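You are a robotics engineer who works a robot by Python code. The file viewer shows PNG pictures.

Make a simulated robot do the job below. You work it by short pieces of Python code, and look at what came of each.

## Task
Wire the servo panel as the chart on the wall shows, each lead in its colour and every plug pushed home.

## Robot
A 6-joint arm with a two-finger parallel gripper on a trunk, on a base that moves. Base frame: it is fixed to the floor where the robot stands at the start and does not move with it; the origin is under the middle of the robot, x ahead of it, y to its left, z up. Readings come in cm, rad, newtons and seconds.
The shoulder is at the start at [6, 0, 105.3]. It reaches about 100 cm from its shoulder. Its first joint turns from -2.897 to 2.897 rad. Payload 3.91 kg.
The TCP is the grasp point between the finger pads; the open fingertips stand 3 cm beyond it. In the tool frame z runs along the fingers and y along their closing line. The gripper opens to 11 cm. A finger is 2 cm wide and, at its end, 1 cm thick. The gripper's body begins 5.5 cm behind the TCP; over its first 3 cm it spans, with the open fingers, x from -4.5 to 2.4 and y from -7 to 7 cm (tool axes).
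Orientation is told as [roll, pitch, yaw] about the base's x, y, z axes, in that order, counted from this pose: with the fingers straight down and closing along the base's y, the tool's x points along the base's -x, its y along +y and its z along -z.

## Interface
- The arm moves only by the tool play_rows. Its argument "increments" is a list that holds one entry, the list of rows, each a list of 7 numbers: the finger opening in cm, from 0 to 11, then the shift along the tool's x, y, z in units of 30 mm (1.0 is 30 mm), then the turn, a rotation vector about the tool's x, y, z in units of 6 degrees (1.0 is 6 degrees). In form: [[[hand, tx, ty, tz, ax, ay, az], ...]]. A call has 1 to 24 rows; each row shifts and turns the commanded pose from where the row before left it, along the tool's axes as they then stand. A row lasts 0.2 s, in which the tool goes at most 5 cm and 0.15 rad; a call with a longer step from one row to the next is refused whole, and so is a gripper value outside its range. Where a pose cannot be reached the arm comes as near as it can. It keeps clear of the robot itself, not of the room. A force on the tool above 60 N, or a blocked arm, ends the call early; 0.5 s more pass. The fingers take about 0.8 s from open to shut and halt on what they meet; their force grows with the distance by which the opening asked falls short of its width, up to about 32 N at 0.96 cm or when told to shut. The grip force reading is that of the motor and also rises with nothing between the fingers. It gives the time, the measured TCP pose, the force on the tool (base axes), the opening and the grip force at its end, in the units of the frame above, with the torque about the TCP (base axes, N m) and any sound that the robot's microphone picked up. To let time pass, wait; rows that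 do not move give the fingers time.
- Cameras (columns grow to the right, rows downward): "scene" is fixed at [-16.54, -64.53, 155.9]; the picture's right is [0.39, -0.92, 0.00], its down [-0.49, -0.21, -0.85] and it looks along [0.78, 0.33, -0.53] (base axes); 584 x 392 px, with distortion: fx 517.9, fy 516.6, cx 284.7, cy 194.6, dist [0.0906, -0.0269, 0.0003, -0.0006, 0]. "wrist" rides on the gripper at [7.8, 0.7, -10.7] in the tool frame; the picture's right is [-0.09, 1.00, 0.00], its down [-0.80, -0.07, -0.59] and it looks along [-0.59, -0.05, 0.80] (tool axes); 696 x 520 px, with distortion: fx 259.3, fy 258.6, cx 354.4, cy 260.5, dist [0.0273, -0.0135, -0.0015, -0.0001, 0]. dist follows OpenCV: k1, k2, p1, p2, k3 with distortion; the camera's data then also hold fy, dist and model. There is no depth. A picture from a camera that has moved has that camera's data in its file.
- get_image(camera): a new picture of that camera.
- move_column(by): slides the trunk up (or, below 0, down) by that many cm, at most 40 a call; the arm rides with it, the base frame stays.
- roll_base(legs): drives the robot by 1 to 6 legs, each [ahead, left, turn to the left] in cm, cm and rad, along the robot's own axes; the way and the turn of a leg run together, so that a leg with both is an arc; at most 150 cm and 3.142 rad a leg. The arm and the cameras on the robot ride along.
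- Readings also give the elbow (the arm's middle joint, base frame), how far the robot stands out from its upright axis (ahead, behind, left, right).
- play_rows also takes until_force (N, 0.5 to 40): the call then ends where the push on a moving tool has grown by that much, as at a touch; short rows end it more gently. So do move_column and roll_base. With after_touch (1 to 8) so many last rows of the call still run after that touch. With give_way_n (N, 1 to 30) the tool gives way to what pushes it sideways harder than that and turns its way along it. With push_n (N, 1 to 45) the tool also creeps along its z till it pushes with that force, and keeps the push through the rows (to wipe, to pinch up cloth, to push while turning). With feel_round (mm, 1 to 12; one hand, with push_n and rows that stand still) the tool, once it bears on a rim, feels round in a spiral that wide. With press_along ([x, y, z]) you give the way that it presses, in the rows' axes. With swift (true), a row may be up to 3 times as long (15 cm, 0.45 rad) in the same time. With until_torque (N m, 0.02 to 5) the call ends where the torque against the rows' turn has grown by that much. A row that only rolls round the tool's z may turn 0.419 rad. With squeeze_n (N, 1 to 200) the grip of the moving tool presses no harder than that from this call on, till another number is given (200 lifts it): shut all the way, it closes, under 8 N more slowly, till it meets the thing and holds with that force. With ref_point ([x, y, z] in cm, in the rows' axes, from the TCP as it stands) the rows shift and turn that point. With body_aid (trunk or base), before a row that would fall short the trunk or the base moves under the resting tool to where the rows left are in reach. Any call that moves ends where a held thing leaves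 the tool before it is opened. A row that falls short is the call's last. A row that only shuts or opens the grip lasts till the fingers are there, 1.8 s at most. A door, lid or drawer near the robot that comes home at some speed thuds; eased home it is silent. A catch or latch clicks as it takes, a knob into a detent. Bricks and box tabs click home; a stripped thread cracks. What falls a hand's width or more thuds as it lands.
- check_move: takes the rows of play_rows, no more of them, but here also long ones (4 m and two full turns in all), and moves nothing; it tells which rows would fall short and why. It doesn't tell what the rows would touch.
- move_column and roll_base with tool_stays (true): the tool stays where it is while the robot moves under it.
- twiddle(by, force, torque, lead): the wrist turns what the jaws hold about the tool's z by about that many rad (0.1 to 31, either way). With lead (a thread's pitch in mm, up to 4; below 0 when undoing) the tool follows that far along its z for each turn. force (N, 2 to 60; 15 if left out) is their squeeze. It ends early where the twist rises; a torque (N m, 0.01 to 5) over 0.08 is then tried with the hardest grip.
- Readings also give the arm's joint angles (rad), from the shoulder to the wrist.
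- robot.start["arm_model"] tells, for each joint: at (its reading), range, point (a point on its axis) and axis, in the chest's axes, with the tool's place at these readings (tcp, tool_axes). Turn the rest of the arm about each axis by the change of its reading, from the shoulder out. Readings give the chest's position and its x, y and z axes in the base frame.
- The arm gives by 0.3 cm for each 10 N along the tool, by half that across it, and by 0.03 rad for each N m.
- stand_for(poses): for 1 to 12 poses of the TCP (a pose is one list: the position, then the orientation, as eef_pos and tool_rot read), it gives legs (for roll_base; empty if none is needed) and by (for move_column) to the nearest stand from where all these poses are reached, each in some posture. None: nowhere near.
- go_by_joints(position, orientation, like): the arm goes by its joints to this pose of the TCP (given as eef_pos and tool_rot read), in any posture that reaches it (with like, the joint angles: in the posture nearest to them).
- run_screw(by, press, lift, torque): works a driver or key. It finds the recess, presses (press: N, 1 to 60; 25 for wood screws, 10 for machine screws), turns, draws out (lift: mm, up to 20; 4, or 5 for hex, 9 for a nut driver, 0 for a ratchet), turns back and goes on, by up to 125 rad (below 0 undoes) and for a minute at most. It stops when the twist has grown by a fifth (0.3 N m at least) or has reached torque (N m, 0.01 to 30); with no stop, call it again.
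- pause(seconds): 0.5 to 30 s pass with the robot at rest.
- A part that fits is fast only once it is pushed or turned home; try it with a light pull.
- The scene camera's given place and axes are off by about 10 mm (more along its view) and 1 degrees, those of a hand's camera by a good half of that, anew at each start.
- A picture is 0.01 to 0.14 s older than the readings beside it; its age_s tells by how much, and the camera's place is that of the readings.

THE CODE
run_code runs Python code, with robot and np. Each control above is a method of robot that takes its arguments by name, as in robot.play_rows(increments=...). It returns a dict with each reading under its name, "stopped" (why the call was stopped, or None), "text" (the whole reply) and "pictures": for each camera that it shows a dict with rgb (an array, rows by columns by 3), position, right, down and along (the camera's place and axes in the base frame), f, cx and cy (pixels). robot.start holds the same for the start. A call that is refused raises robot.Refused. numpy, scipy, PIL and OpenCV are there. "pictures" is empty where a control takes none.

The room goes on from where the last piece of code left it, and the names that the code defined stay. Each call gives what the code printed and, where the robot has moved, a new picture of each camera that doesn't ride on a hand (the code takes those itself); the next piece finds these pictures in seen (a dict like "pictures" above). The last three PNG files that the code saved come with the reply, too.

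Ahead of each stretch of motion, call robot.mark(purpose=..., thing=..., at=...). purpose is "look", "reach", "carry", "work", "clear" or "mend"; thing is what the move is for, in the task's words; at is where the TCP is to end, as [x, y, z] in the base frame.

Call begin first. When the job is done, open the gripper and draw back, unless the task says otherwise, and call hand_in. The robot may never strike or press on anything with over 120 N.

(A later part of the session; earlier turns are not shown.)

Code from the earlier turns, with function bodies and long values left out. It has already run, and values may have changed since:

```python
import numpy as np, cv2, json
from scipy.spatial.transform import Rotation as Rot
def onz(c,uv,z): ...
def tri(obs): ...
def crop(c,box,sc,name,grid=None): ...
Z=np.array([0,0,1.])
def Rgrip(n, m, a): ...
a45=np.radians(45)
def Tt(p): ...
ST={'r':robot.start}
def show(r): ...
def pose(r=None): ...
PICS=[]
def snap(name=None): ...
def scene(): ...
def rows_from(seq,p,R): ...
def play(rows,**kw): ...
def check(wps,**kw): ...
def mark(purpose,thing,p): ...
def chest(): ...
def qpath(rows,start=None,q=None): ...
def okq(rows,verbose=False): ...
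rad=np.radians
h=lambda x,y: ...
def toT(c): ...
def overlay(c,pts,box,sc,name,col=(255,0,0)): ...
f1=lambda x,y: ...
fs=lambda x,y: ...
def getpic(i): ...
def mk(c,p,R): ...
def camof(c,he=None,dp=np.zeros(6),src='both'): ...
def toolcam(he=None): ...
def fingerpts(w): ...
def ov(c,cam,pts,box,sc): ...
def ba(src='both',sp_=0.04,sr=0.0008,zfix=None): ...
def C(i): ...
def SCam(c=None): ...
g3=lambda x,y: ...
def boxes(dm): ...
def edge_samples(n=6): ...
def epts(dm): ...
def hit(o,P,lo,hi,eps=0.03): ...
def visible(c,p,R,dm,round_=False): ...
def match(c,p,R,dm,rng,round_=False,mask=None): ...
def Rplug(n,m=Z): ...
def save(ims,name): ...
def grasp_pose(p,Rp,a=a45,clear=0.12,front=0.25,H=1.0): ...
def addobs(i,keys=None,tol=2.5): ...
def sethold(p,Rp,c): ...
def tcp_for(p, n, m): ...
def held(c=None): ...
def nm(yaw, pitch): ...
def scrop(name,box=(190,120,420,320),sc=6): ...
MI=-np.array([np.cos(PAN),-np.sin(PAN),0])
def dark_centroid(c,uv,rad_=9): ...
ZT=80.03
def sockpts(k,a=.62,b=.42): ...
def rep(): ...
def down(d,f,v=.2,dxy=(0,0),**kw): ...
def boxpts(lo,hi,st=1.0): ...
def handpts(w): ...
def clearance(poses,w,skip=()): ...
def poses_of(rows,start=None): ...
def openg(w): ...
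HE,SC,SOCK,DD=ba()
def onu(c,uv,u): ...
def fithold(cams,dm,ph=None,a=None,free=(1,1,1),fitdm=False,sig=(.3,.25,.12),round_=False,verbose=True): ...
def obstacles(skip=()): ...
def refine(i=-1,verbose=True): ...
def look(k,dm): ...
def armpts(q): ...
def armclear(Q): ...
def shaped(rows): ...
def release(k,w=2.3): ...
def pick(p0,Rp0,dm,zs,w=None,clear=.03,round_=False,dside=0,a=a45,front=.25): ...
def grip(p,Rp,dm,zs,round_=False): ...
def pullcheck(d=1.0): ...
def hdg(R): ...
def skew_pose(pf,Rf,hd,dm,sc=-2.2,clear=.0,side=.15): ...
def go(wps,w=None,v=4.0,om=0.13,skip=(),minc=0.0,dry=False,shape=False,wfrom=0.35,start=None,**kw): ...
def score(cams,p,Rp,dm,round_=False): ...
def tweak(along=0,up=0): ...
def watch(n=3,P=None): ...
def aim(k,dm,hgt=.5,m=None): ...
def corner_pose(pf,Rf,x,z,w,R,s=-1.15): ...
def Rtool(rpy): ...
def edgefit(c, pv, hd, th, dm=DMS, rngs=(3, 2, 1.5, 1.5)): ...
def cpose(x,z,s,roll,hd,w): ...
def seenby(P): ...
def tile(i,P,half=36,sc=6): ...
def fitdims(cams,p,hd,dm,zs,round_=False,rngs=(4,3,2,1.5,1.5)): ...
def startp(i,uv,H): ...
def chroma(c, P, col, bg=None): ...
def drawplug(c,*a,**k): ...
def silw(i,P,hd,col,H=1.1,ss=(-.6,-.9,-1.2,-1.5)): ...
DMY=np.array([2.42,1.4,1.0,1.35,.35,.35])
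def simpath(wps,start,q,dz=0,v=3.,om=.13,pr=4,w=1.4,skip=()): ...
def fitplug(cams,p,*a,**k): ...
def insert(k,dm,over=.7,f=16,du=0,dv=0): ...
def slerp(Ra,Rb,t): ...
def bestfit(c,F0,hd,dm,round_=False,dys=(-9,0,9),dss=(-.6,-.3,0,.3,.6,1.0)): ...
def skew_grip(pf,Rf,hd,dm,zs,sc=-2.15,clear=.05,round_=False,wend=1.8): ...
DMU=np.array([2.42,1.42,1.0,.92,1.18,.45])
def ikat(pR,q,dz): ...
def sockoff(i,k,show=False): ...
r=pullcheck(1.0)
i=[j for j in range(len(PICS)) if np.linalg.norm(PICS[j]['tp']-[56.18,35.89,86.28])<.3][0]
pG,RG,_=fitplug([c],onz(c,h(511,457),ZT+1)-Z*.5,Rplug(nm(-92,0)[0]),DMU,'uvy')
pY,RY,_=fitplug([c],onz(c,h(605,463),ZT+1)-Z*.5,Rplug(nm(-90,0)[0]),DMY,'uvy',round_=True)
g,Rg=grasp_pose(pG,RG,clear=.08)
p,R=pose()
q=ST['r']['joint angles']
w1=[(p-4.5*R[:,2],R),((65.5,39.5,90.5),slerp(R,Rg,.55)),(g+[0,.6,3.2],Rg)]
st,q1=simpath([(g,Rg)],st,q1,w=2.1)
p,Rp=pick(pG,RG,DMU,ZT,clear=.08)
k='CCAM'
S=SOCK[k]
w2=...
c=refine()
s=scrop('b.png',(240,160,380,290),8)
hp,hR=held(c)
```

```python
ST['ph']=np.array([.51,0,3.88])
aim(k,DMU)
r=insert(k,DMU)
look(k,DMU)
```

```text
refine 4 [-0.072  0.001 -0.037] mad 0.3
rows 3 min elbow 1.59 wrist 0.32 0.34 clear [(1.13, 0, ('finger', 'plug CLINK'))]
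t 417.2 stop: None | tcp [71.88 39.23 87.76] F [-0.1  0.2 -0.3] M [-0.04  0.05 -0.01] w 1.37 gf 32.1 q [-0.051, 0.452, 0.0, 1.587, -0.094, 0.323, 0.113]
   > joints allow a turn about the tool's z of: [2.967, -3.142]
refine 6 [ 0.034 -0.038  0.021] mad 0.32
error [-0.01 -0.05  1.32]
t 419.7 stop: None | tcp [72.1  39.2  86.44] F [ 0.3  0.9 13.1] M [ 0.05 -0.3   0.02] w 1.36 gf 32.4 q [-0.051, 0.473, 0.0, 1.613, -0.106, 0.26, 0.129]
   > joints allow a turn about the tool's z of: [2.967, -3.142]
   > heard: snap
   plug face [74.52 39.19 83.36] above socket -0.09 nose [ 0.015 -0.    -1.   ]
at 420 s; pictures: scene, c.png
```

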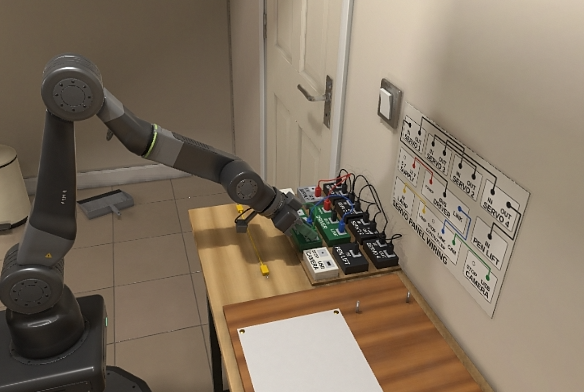

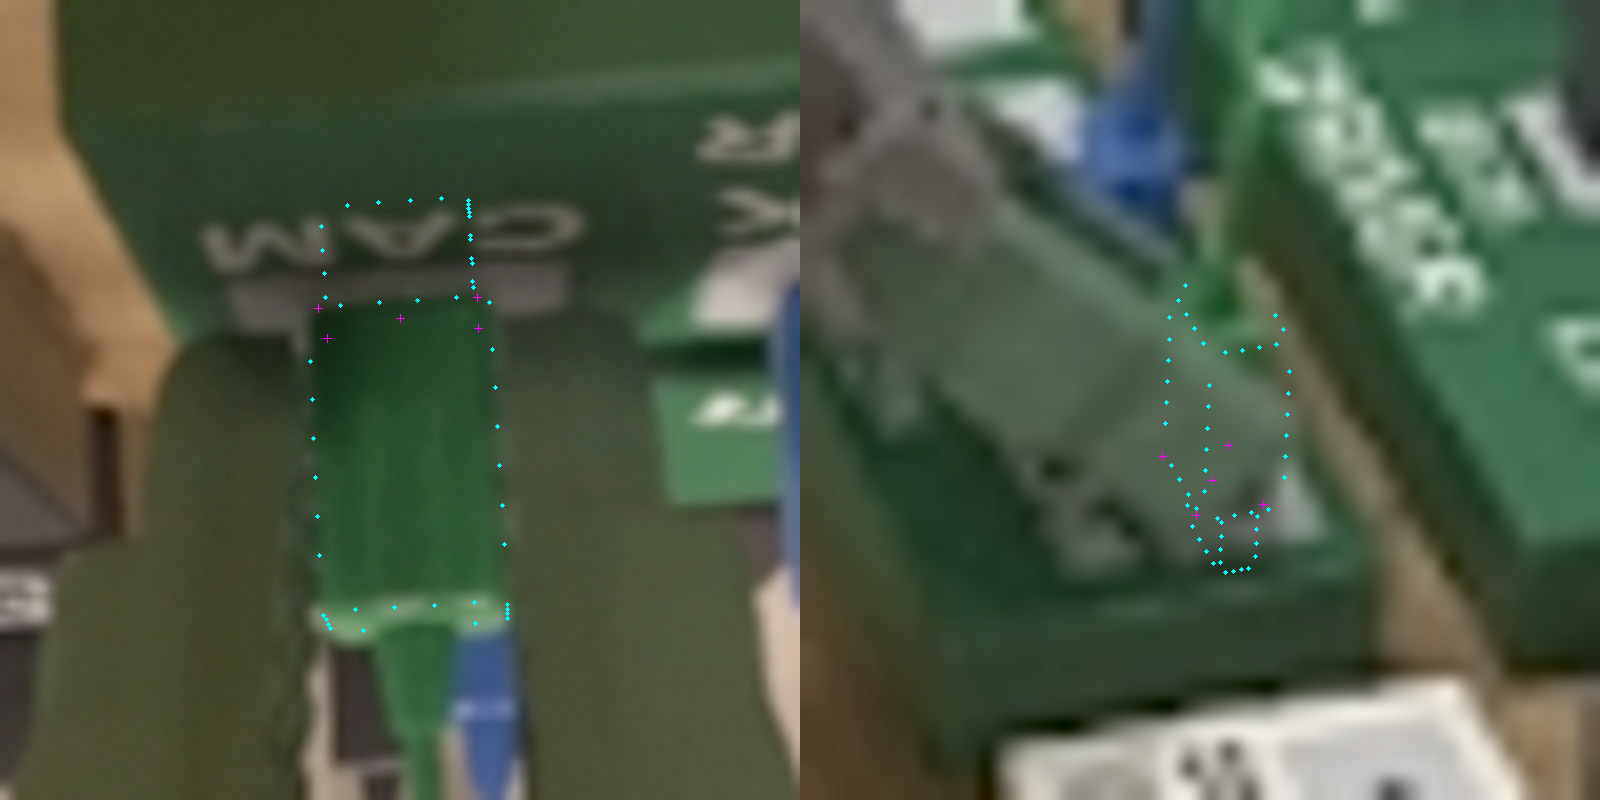

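```python
r=pullcheck(1.0)
if Tt(r['ft_force'])[2]<-2: release(k,w=2.0)
snap('a.png');c=refine();s=scrop('b.png',(235,185,335,255),11)
```

```text
t 420.6 stop: None | tcp [72.12 39.05 86.62] F [ 1.9  2.3 -7.3] M [0.06 0.08 0.05] w 1.36 gf 31.7 q [-0.051, 0.471, 0.0, 1.597, -0.091, 0.298, 0.112]
   > mean force: [2.16, -0.37, -6.25]
   > joints allow a turn about the tool's z of: [2.967, -3.142]
   plug face [74.47 39.04 83.49] above socket 0.04 nose [-0.007 -0.002 -1.   ]
t 422.2 stop: None | tcp [72.11 39.29 86.66] F [-0.9  0.3 -0.2] M [ 0.01 -0.02 -0.01] w 1.99 gf 0.1 q [-0.052, 0.473, 0.0, 1.593, -0.094, 0.304, 0.115]
   > mean force: [-0.11, -0.11, -0.46]
   > joints allow a turn about the tool's z of: [2.793, -3.142]
refine 5 [ 0.034 -0.05  -0.033] mad 0.19
at 422 s; pictures: scene, a.png, b.png
```

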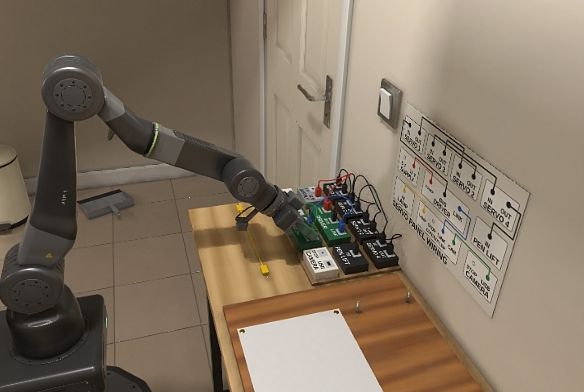

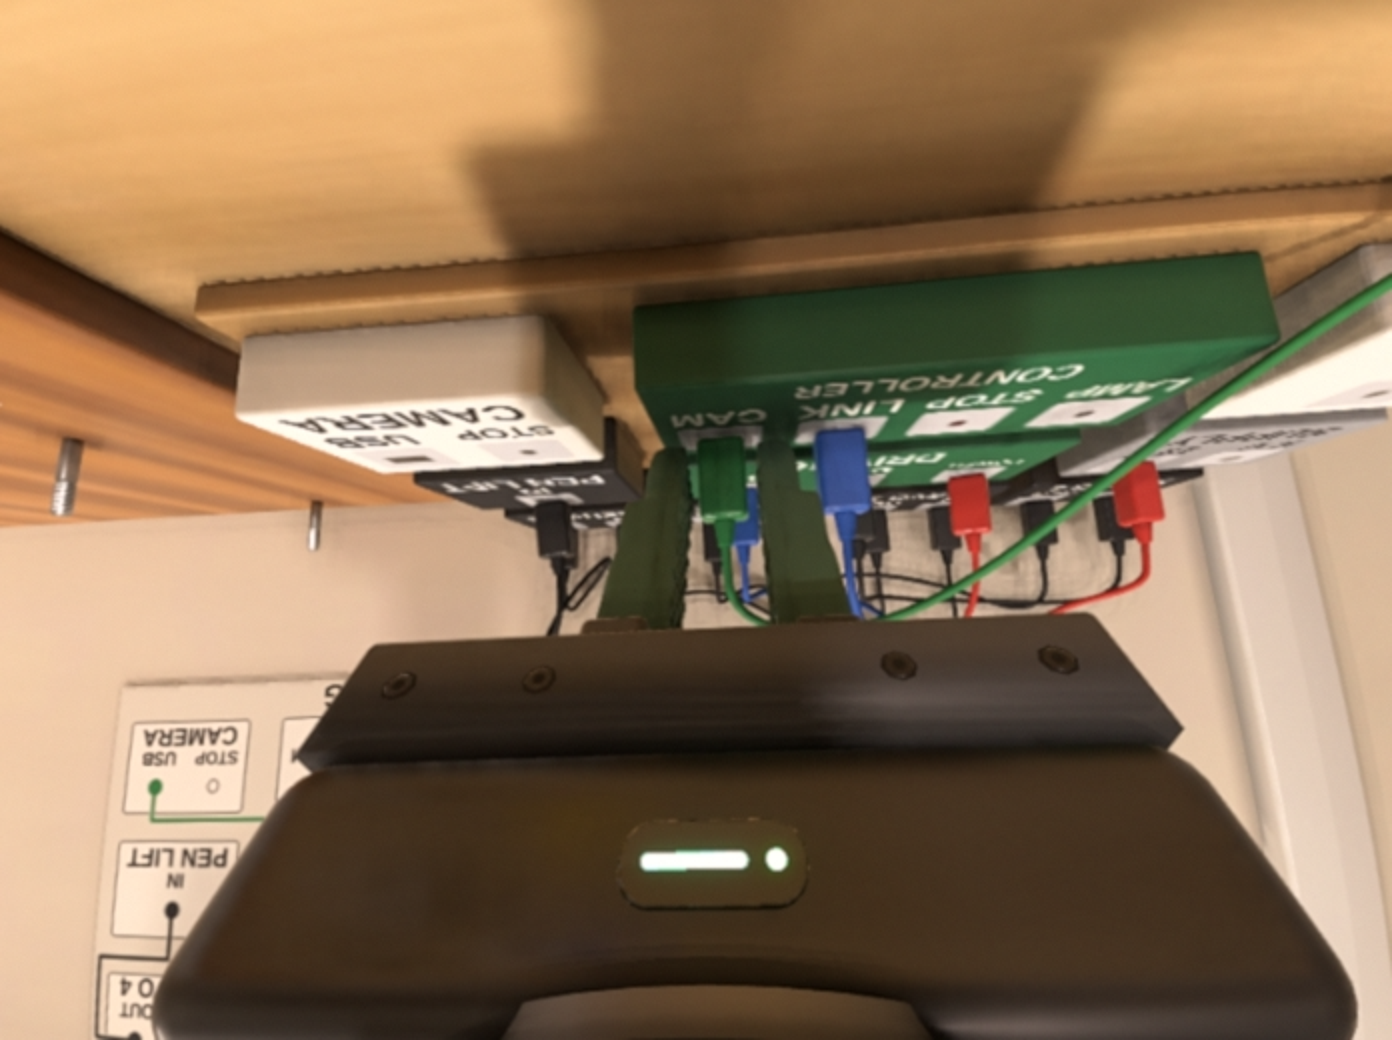

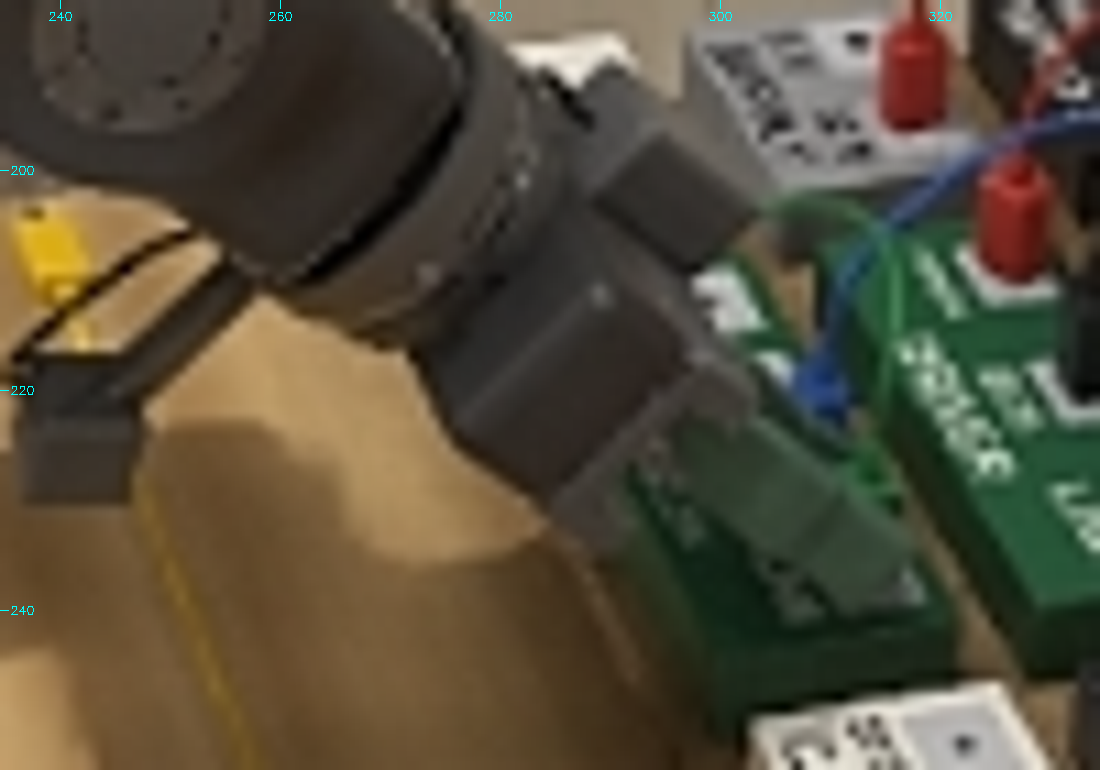

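```python
print(onz(s,(263,210.5),ZT+.6))
pf=np.array([65.9,59.2,ZT+.5]);Rf=Rplug(*nm(120,5));g,Rg=grasp_pose(pf,Rf,clear=.05)
p,R=pose()
w1=[(p-4.5*R[:,2],R),((66,48,91.5),Rgrip(*nm(148,48),a45)),(g+[.2,-.5,4.2],Rg)]
mark('reach','free plug of the green lead',g)
go(w1,w=2.6,om=.145,minc=.5,skip=['CCAM'])
snap('a.png');c=refine();s=scrop('b.png',(235,170,335,245),11)
```

```text
[66.77789847 57.28558602 80.63      ]
rows 15 min elbow 0.92 wrist 0.34 1.74 clear [(0.91, 0, ('finger', 'plug CLINK'))]
t 425.6 stop: None | tcp [67.51 56.12 87.55] F [-0.5  0.4  0.6] M [-0.03 -0.   -0.03] w 2.58 gf 0.1 q [-0.11, 0.761, 0.0, 0.927, 0.635, 1.744, 1.154]
   > joints allow a turn about the tool's z of: [1.745, -4.014]
at 426 s; pictures: scene, a.png, b.png
```

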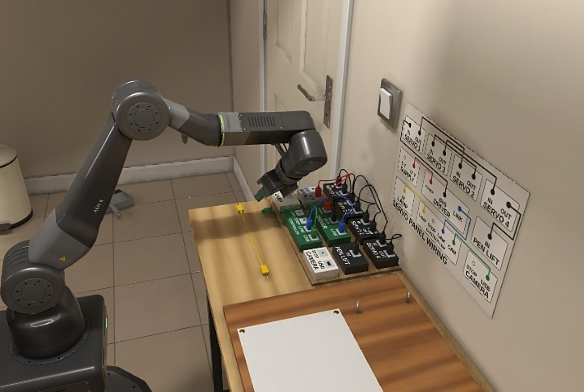

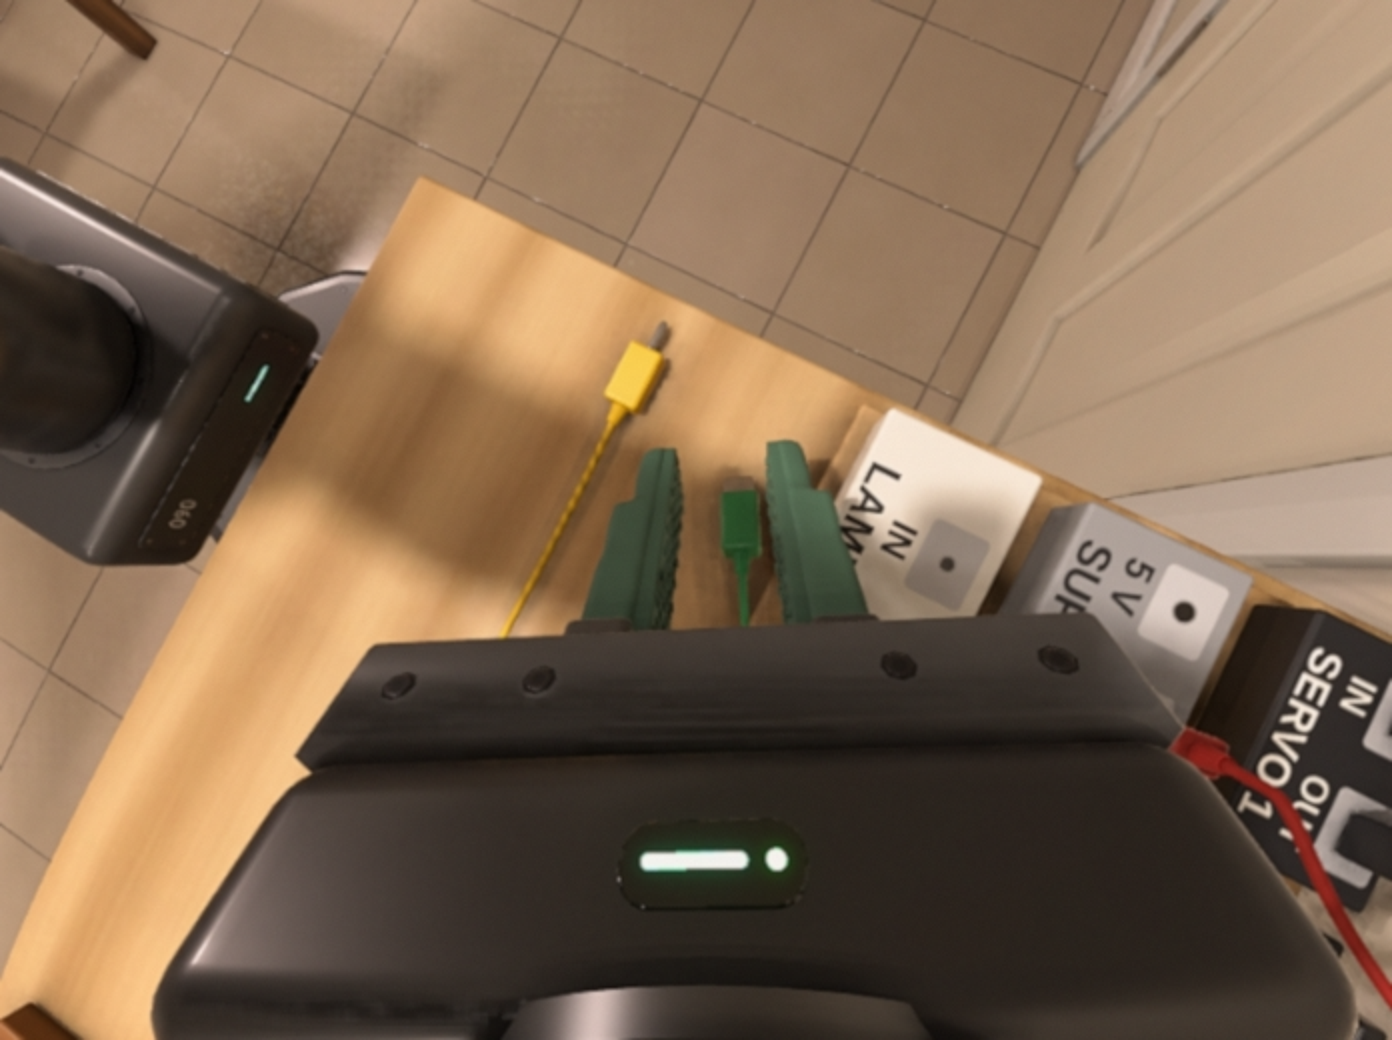

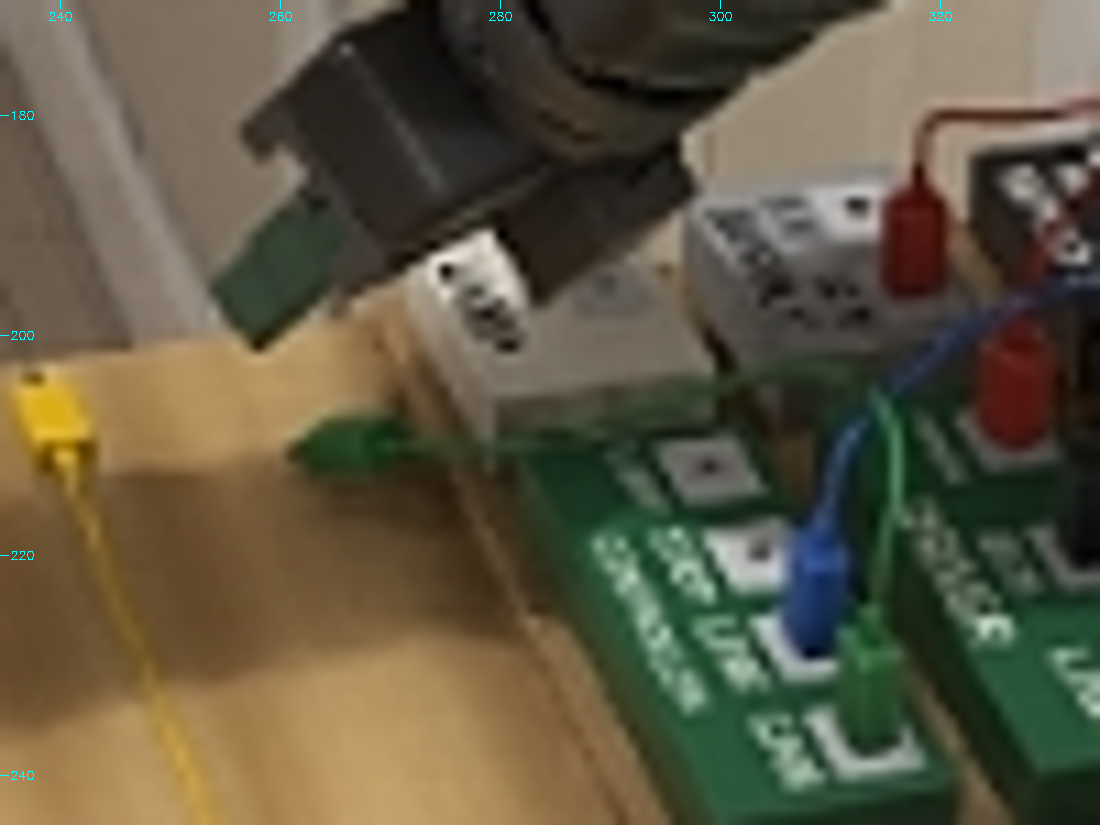

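```python
crop(c,(345,225,395,300),14,'a.png',10);crop(s,(255,201,285,219),36,'b.png',5)
F,e=tri([(c,(369.3,245.5)),(s,(263.3,210.2))]);T,e2=tri([(c,(370.6,276)),(s,(270,209.8))]);print(F,e,T,e2,np.linalg.norm(F-T))
ims=[];res_=[]
sg=chroma(s,F,'grn',(170,125,75));cg=chroma(c,F,'grn',(150,105,62))
for dip in (10,18,26):
    Ra=Rplug(*nm(120,dip));z0=ZT+max(.5*np.cos(rad(dip)),.92*np.sin(rad(dip))+.22*np.cos(rad(dip)))
    P0=onz(c,(369.3,244.3),z0+.5*np.cos(rad(dip)))-.5*Ra[:,2]
    p2,R2,_=fitplug([c,sg],P0,Ra,DMU,'uvzypr',rngs=(2,1.5,1.5,1.5));print(dip,round(hdg(R2),1),'pitch',np.degrees(np.arcsin(R2[2,0])).round(1),'roll',np.degrees(np.arctan2(R2[2,1],R2[2,2])).round(1),round(score([c],p2,R2,DMU),2),round(score([sg],p2,R2,DMU),2))
    ims.append(np.vstack([drawplug(c,p2,R2,DMU,30,9),drawplug(s,p2,R2,DMU,15,18)]));res_.append((p2,R2))
save(ims,'c.png')
```

```text
[67.01574969 57.8698242  80.31330805] [array([-0., -0.]), array([0., 0.])] [68.25266331 55.68940064 81.62001076] [array([0.1, 0.1]), array([-0., -0.])] 2.8269549297357996
plug [67.21 57.67 80.84] nose [-0.45   0.809 -0.378] wide [-0.865 -0.5   -0.041] n 83 mad 0.19 sd [0.036 0.031 0.063 0.016 0.032 0.046] 
10 119.1 pitch -22.2 roll -2.5 0.36 0.32
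plug [67.25 57.67 80.82] nose [-0.431  0.814 -0.39 ] wide [-0.872 -0.487 -0.053] n 95 mad 0.16 sd [0.024 0.027 0.065 0.013 0.03  0.024] 
18 117.9 pitch -23.0 roll -3.3 0.37 0.31
plug [67.25 57.66 80.76] nose [-0.428  0.803 -0.415] wide [-0.869 -0.491 -0.055] n 90 mad 0.14 sd [0.022 0.024 0.059 0.013 0.026 0.025] 
26 118.0 pitch -24.5 roll -3.4 0.39 0.32
at 426 s; pictures: a.png, b.png, c.png
```

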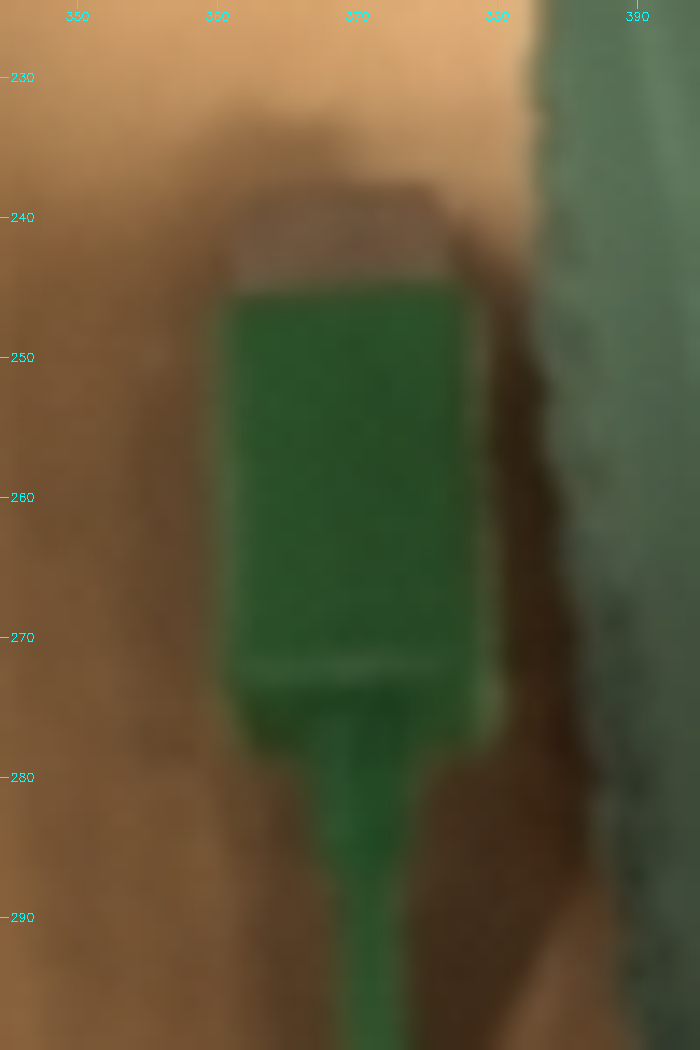

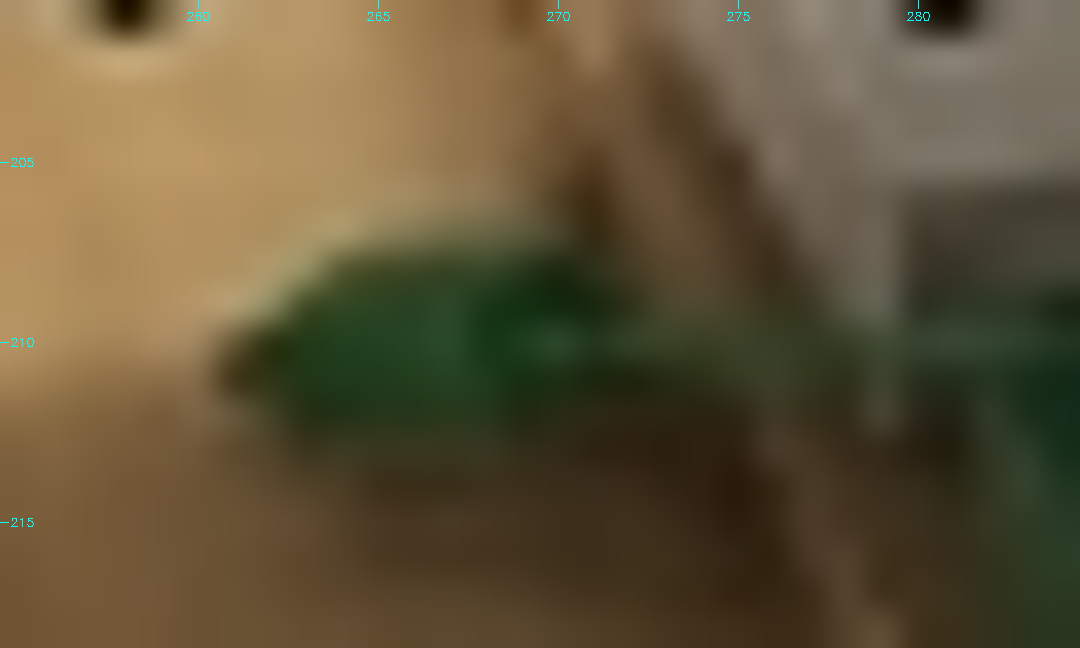

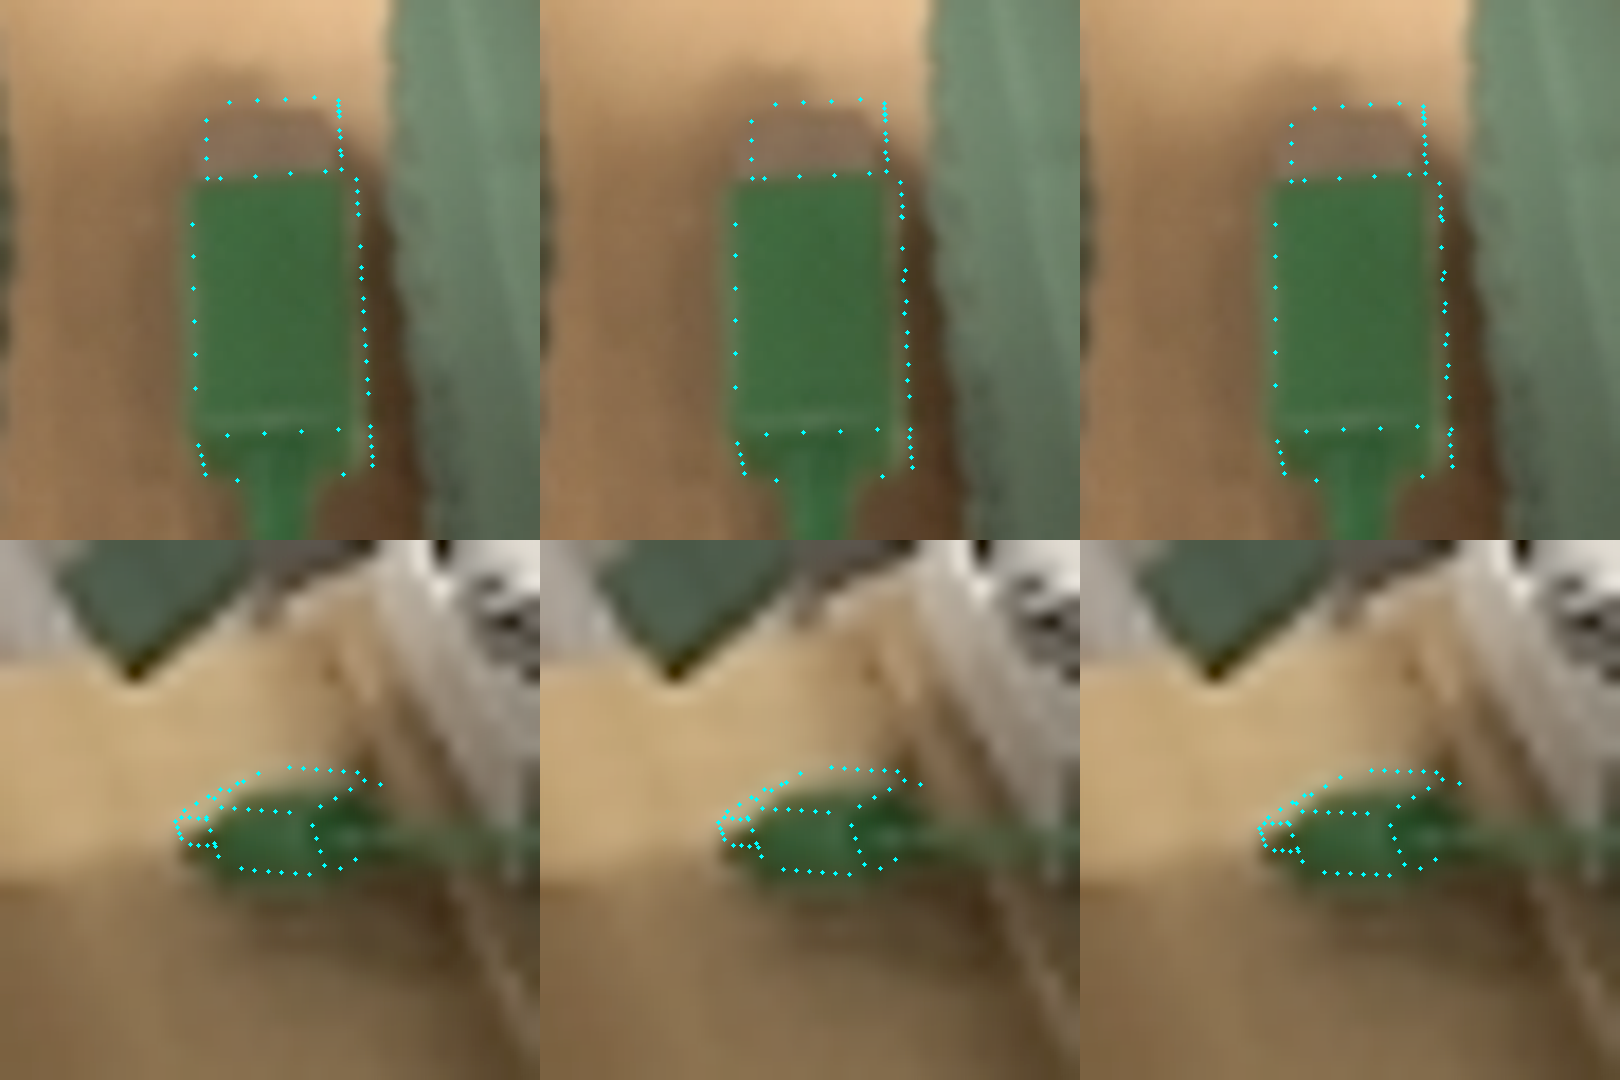

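```python
Ra=Rplug(*nm(118.5,25));P0=onz(c,(369.2,244.5),80.62+.45)-.5*Ra[:,2]
pf,Rf,_=fitplug([cg],P0,Ra,DMU,'uvy');print(hdg(Rf))
save([drawplug(c,pf,Rf,DMU,30,9),drawplug(s,pf,Rf,DMU,15,18)],'c.png')
for hd in (118.5,112):
  for ro in (0,8,14):
    for w_ in (2.0,):
        Rq=Rplug(*nm(hd,25))@Rot.from_rotvec([-rad(ro),0,0]).as_matrix()
        F0=pf-1.2*Rf[:,0]+1.2*Rq[:,0]
        g,Rg=grasp_pose(F0,Rq,clear=.0,front=.3)
        print(hd,ro,w_,g.round(2),Rg[:,2].round(2),clearance([(g,Rg)],w_)[:3])
```

```text
plug [67.18 57.6  80.62] nose [-0.45   0.787 -0.423] wide [-0.868 -0.496  0.   ] n 35 mad 0.21 sd [0.028 0.023 0.017] 
119.7351258058294
118.5 0 2.0 [68.08 55.98 84.05] [-0.16  0.3  -0.94] [(-0.21, 0, ('finger', 'lamp')), (0.46, 0, ('finger', 'plate')), (0.86, 0, ('finger', 'table'))]
118.5 8 2.0 [67.8  55.82 84.03] [-0.08  0.35 -0.93] [(0.1, 0, ('finger', 'lamp')), (0.6, 0, ('finger', 'table')), (0.68, 0, ('finger', 'plate'))]
118.5 14 2.0 [67.6  55.69 83.99] [-0.02  0.39 -0.92] [(0.38, 0, ('finger', 'lamp')), (0.42, 0, ('finger', 'table')), (0.85, 0, ('finger', 'plate'))]
112 0 2.0 [68.   55.94 84.05] [-0.13  0.32 -0.94] [(-0.2, 0, ('finger', 'lamp')), (0.46, 0, ('finger', 'plate')), (0.86, 0, ('finger', 'table'))]
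112 8 2.0 [67.7  55.81 84.03] [-0.04  0.36 -0.93] [(0.1, 0, ('finger', 'lamp')), (0.6, 0, ('finger', 'table')), (0.68, 0, ('finger', 'plate'))]
112 14 2.0 [67.49 55.71 83.99] [ 0.03  0.39 -0.92] [(0.4, 0, ('finger', 'lamp')), (0.42, 0, ('finger', 'table')), (0.85, 0, ('finger', 'plate'))]
at 426 s; pictures: c.png
```

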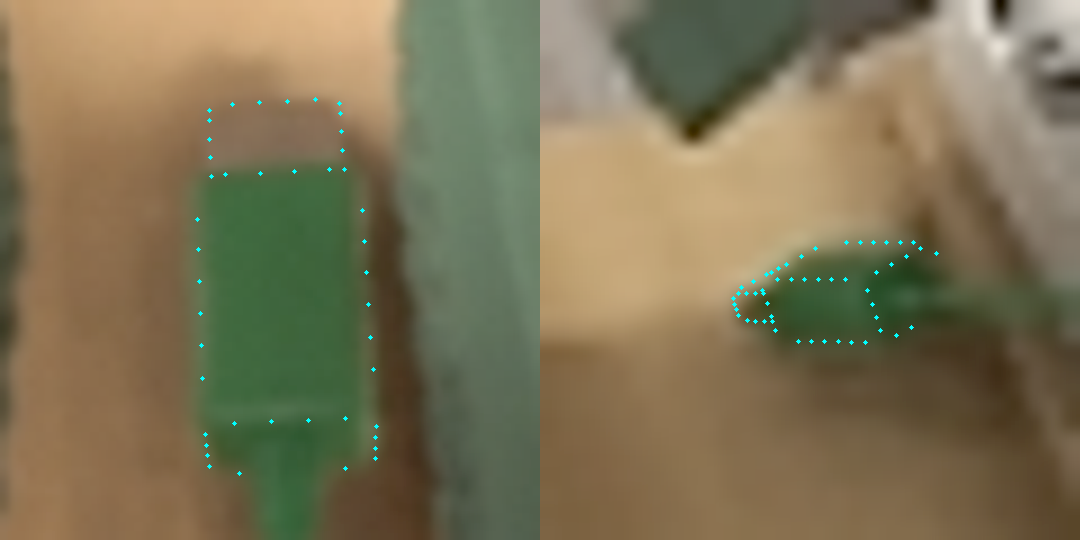

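```python
pf=pf-[.04,.03,0]
Rq=Rplug(*nm(118.5,25))@Rot.from_rotvec([-rad(15),0,0]).as_matrix()
g,Rg=grasp_pose(pf,Rq,clear=.08,front=.3)
c=C(-1);mark('reach','free plug of the green lead',g)
wps=[(g-2.0*Rg[:,2],Rg),(g,Rg)]
go(wps,w=2.1,v=1.1,om=.11,start=(c['tp2'],c['tR2']),minc=.2,wfrom=0,until_force=3)
snap();c=refine();s=SCam(scene())
p,Rp,_=fitplug([c],pf,Rf,DMU,'uvy');t=c['tR2'].T@(p-c['tp2']);print(hdg(Rp),t.round(2),(t[0]+t[2]-4)/2**.5)
save([drawplug(c,p,Rp,DMU,40,9),drawplug(s,p,Rp,DMU,24,15)],'c.png')
```

```text
rows 7 min elbow 0.95 wrist 1.28 1.7 clear [(0.45, 6, ('finger', 'table')), (0.54, 6, ('finger', 'lamp')), (0.97, 6, ('finger', 'plate'))]
t 427.8 stop: None | tcp [67.33 55.69 84.02] F [0.3 0.  0.6] M [ 0.01 -0.01  0.03] w 2.05 gf 0.2 q [-0.187, 0.632, 0.0, 1.196, 0.424, 1.271, 0.974]
   > joints allow a turn about the tool's z of: [1.92, -3.84]
refine 2 [-0.012 -0.031 -0.028] mad 0.24
plug [67.09 57.69 80.62] nose [-0.488  0.764 -0.423] wide [-0.842 -0.539  0.   ] n 36 mad 0.18 sd [0.016 0.019 0.013] 
122.59634600767451 [0.57 0.1  3.98] 0.3838753922201887
at 428 s; pictures: scene, c.png
```

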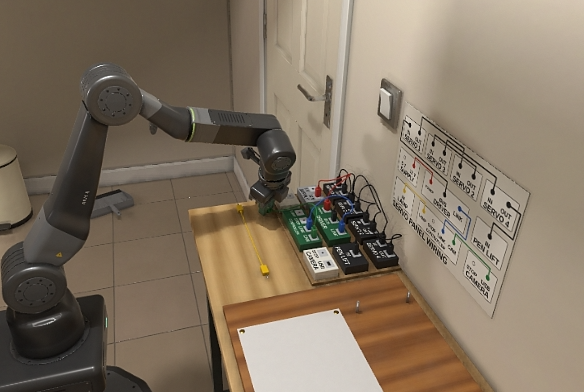

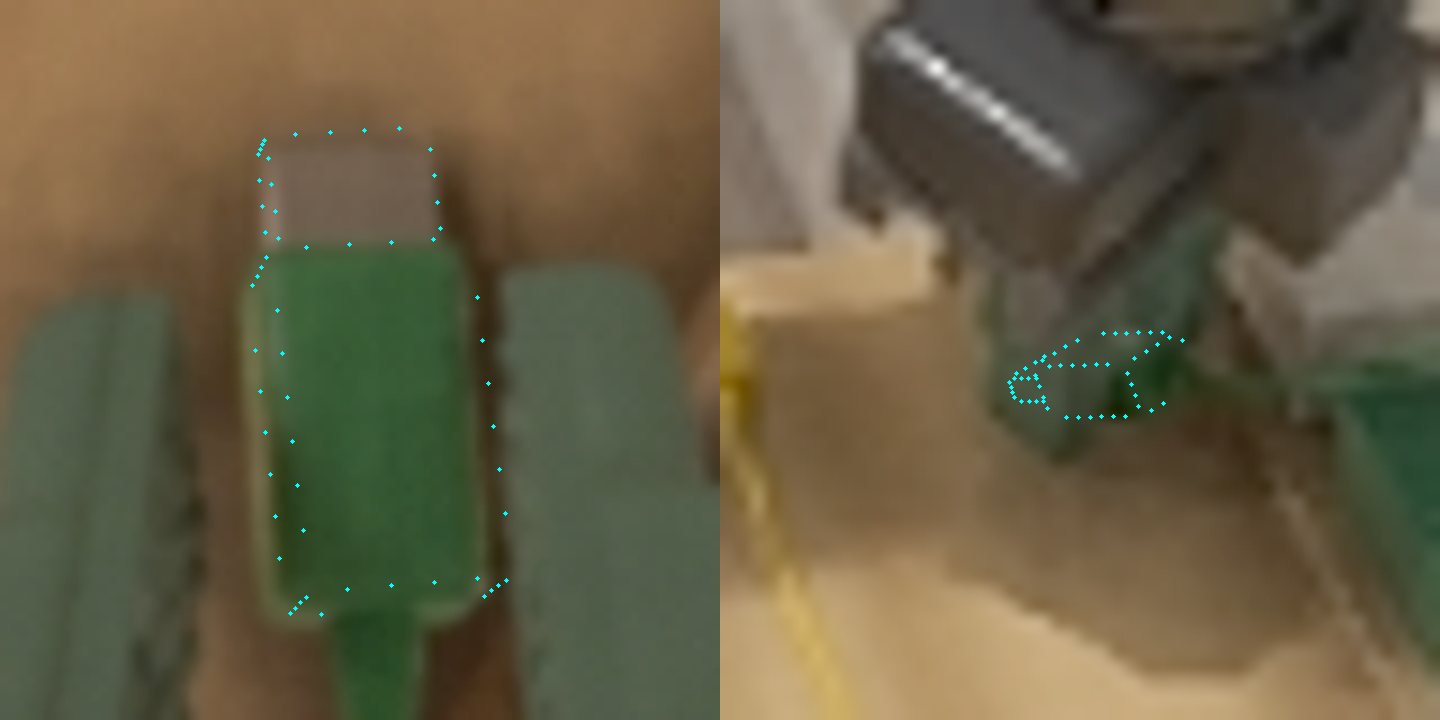

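```python
play([[0,0,0,0,0,0,0]])
snap();c=refine();s=SCam(scene())
sethold(p+[0,0,.1]-.1*Rp[:,0],Rp,c);ST['a']=a45
hp,hR=held(c);print(hp,hR[:,0])
ph,a,_=fithold([c],DMU,sig=(.2,.03,.02));ST['ph']=np.array([ph[0],0,ph[2]]);print(ph,np.degrees(a))
hp,hR=held(c);print(hp,'nose corner over table',(hp+.92*hR[:,0]-.22*hR[:,2]+.59*hR[:,1])[2]-ZT)
save([drawplug(c,hp,hR,DMU,40,9),drawplug(s,hp,hR,DMU,24,15)],'c.png')
```

```text
t 428.6 stop: None | tcp [67.34 55.6  84.08] F [0.8 0.1 0.6] M [0.02 0.01 0.  ] w 1.38 gf 32.1 q [-0.185, 0.63, 0.0, 1.196, 0.422, 1.272, 0.974]
   > mean force: [0.19, 0.1, 0.15]
   > joints allow a turn about the tool's z of: [1.92, -3.84]
refine 2 [-0.103  0.041 -0.023] mad 0.17
hold [0.5  0.19 3.9 ] 46.0
[66.98915539 57.5090448  80.71462858] [-0.42879553  0.79817324 -0.42314758]
hold fit: along,up,pitch,side [-0.114  0.006 -0.004 -0.003] sd [0.03  0.032 0.021 0.009] mad 0.19 n 40 
[ 4.24696868e-01 -3.32366355e-03  3.81143562e+00] 44.791394933990695
[67.03555576 57.41918407 80.76859224] nose corner over table 0.01730124364604535
at 429 s; pictures: scene, c.png
```

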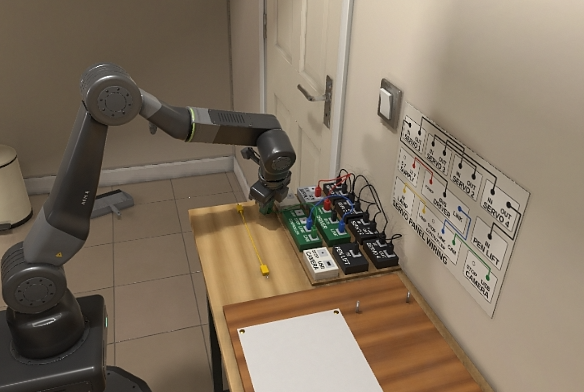

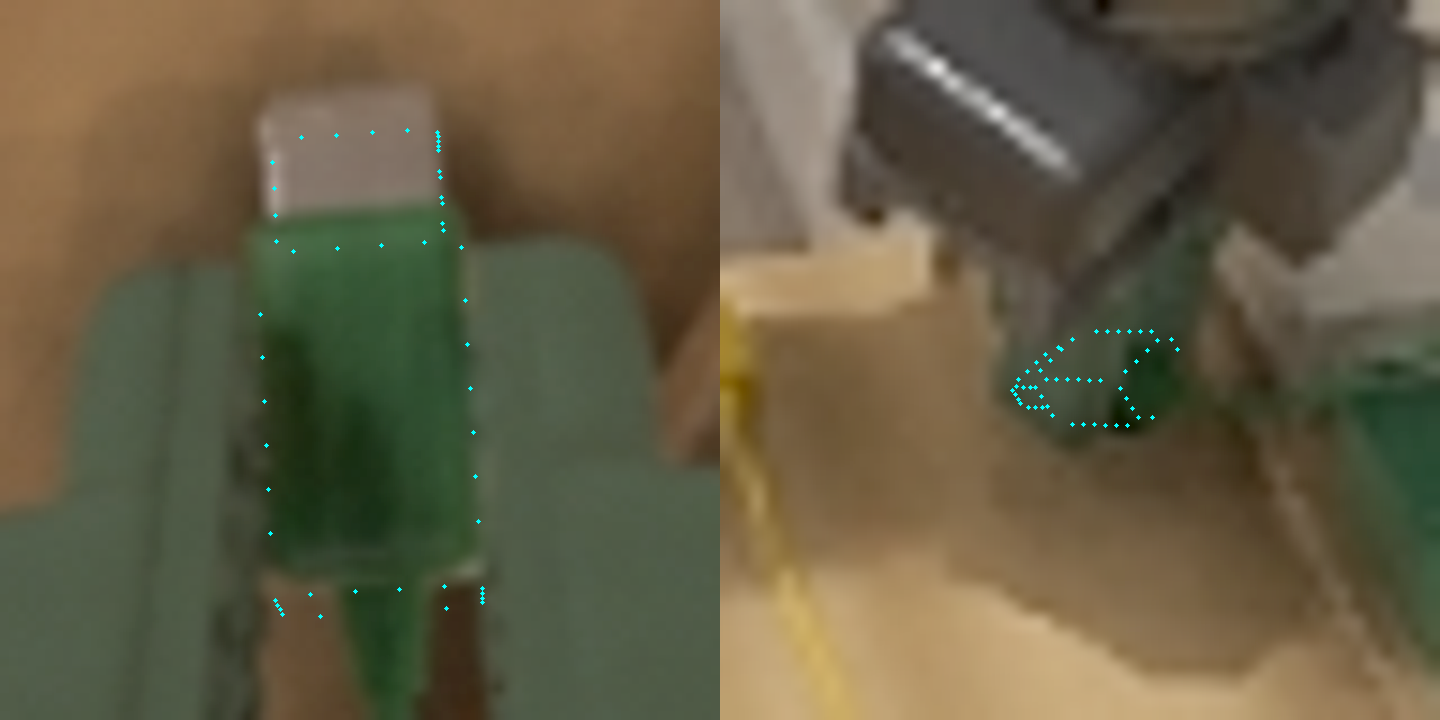

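```python
tweak(.26,0)
k='USB';S=SOCK[k]
p0,R=pose()
wps=[(p0-2.4*R[:,2]+[-.3,0,0],R),tcp_for((65,50,88),*nm(138,55)),tcp_for((65.5,39,89.5),*nm(165,78)),tcp_for((70.3,30.8,88),*nm(178,87)),tcp_for(S+[-.8,0,2.6],-Z,MI)]
simpath(wps+[tcp_for(S,-Z,MI)],pose(),ST['r']['joint angles'],v=3.2)
mark('carry','green plug to CAMERA USB',wps[-1][0])
go(wps,v=3.2,om=.13,minc=.3)
snap('a.png');c=refine();s=scrop('b.png',(250,170,390,300),8)
ph,a,_=fithold([C(-1)],DMU,sig=(.2,.1,.03))
hp,hR=held(c);save([drawplug(c,hp,hR,DMU,50,8,sockpts(k,.62,.25)),drawplug(s,hp,hR,DMU,20,20,sockpts(k,.62,.25))],'c.png')
```

```text
rows 17 ok elbow min 1.18 |wrist| min 0.42 max step 0.27 end [ 0.18  0.5   1.47  0.34  0.42 -0.45  0.  ] [(0.43, 16, ('finger', 'cam'))]
rows 16 min elbow 1.18 wrist 0.47 1.34 clear [(1.31, 0, ('finger', 'lamp'))]
t 432.4 stop: None | tcp [71.31 29.04 89.24] F [-0.1  0.1  0.1] M [ 0.03 -0.03 -0.03] w 1.41 gf 31.6 q [0.183, 0.456, 0.0, 1.459, 0.316, 0.469, -0.426]
   > joints allow a turn about the tool's z of: [3.316, -2.618]
refine 2 [0.003 0.002 0.037] mad 0.06
hold fit: along,up,pitch,side [0.134 0.023 0.252 0.019] sd [0.027 0.064 0.041 0.011] mad 0.18 n 42
at 433 s; pictures: scene, a.png, b.png, c.png
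```

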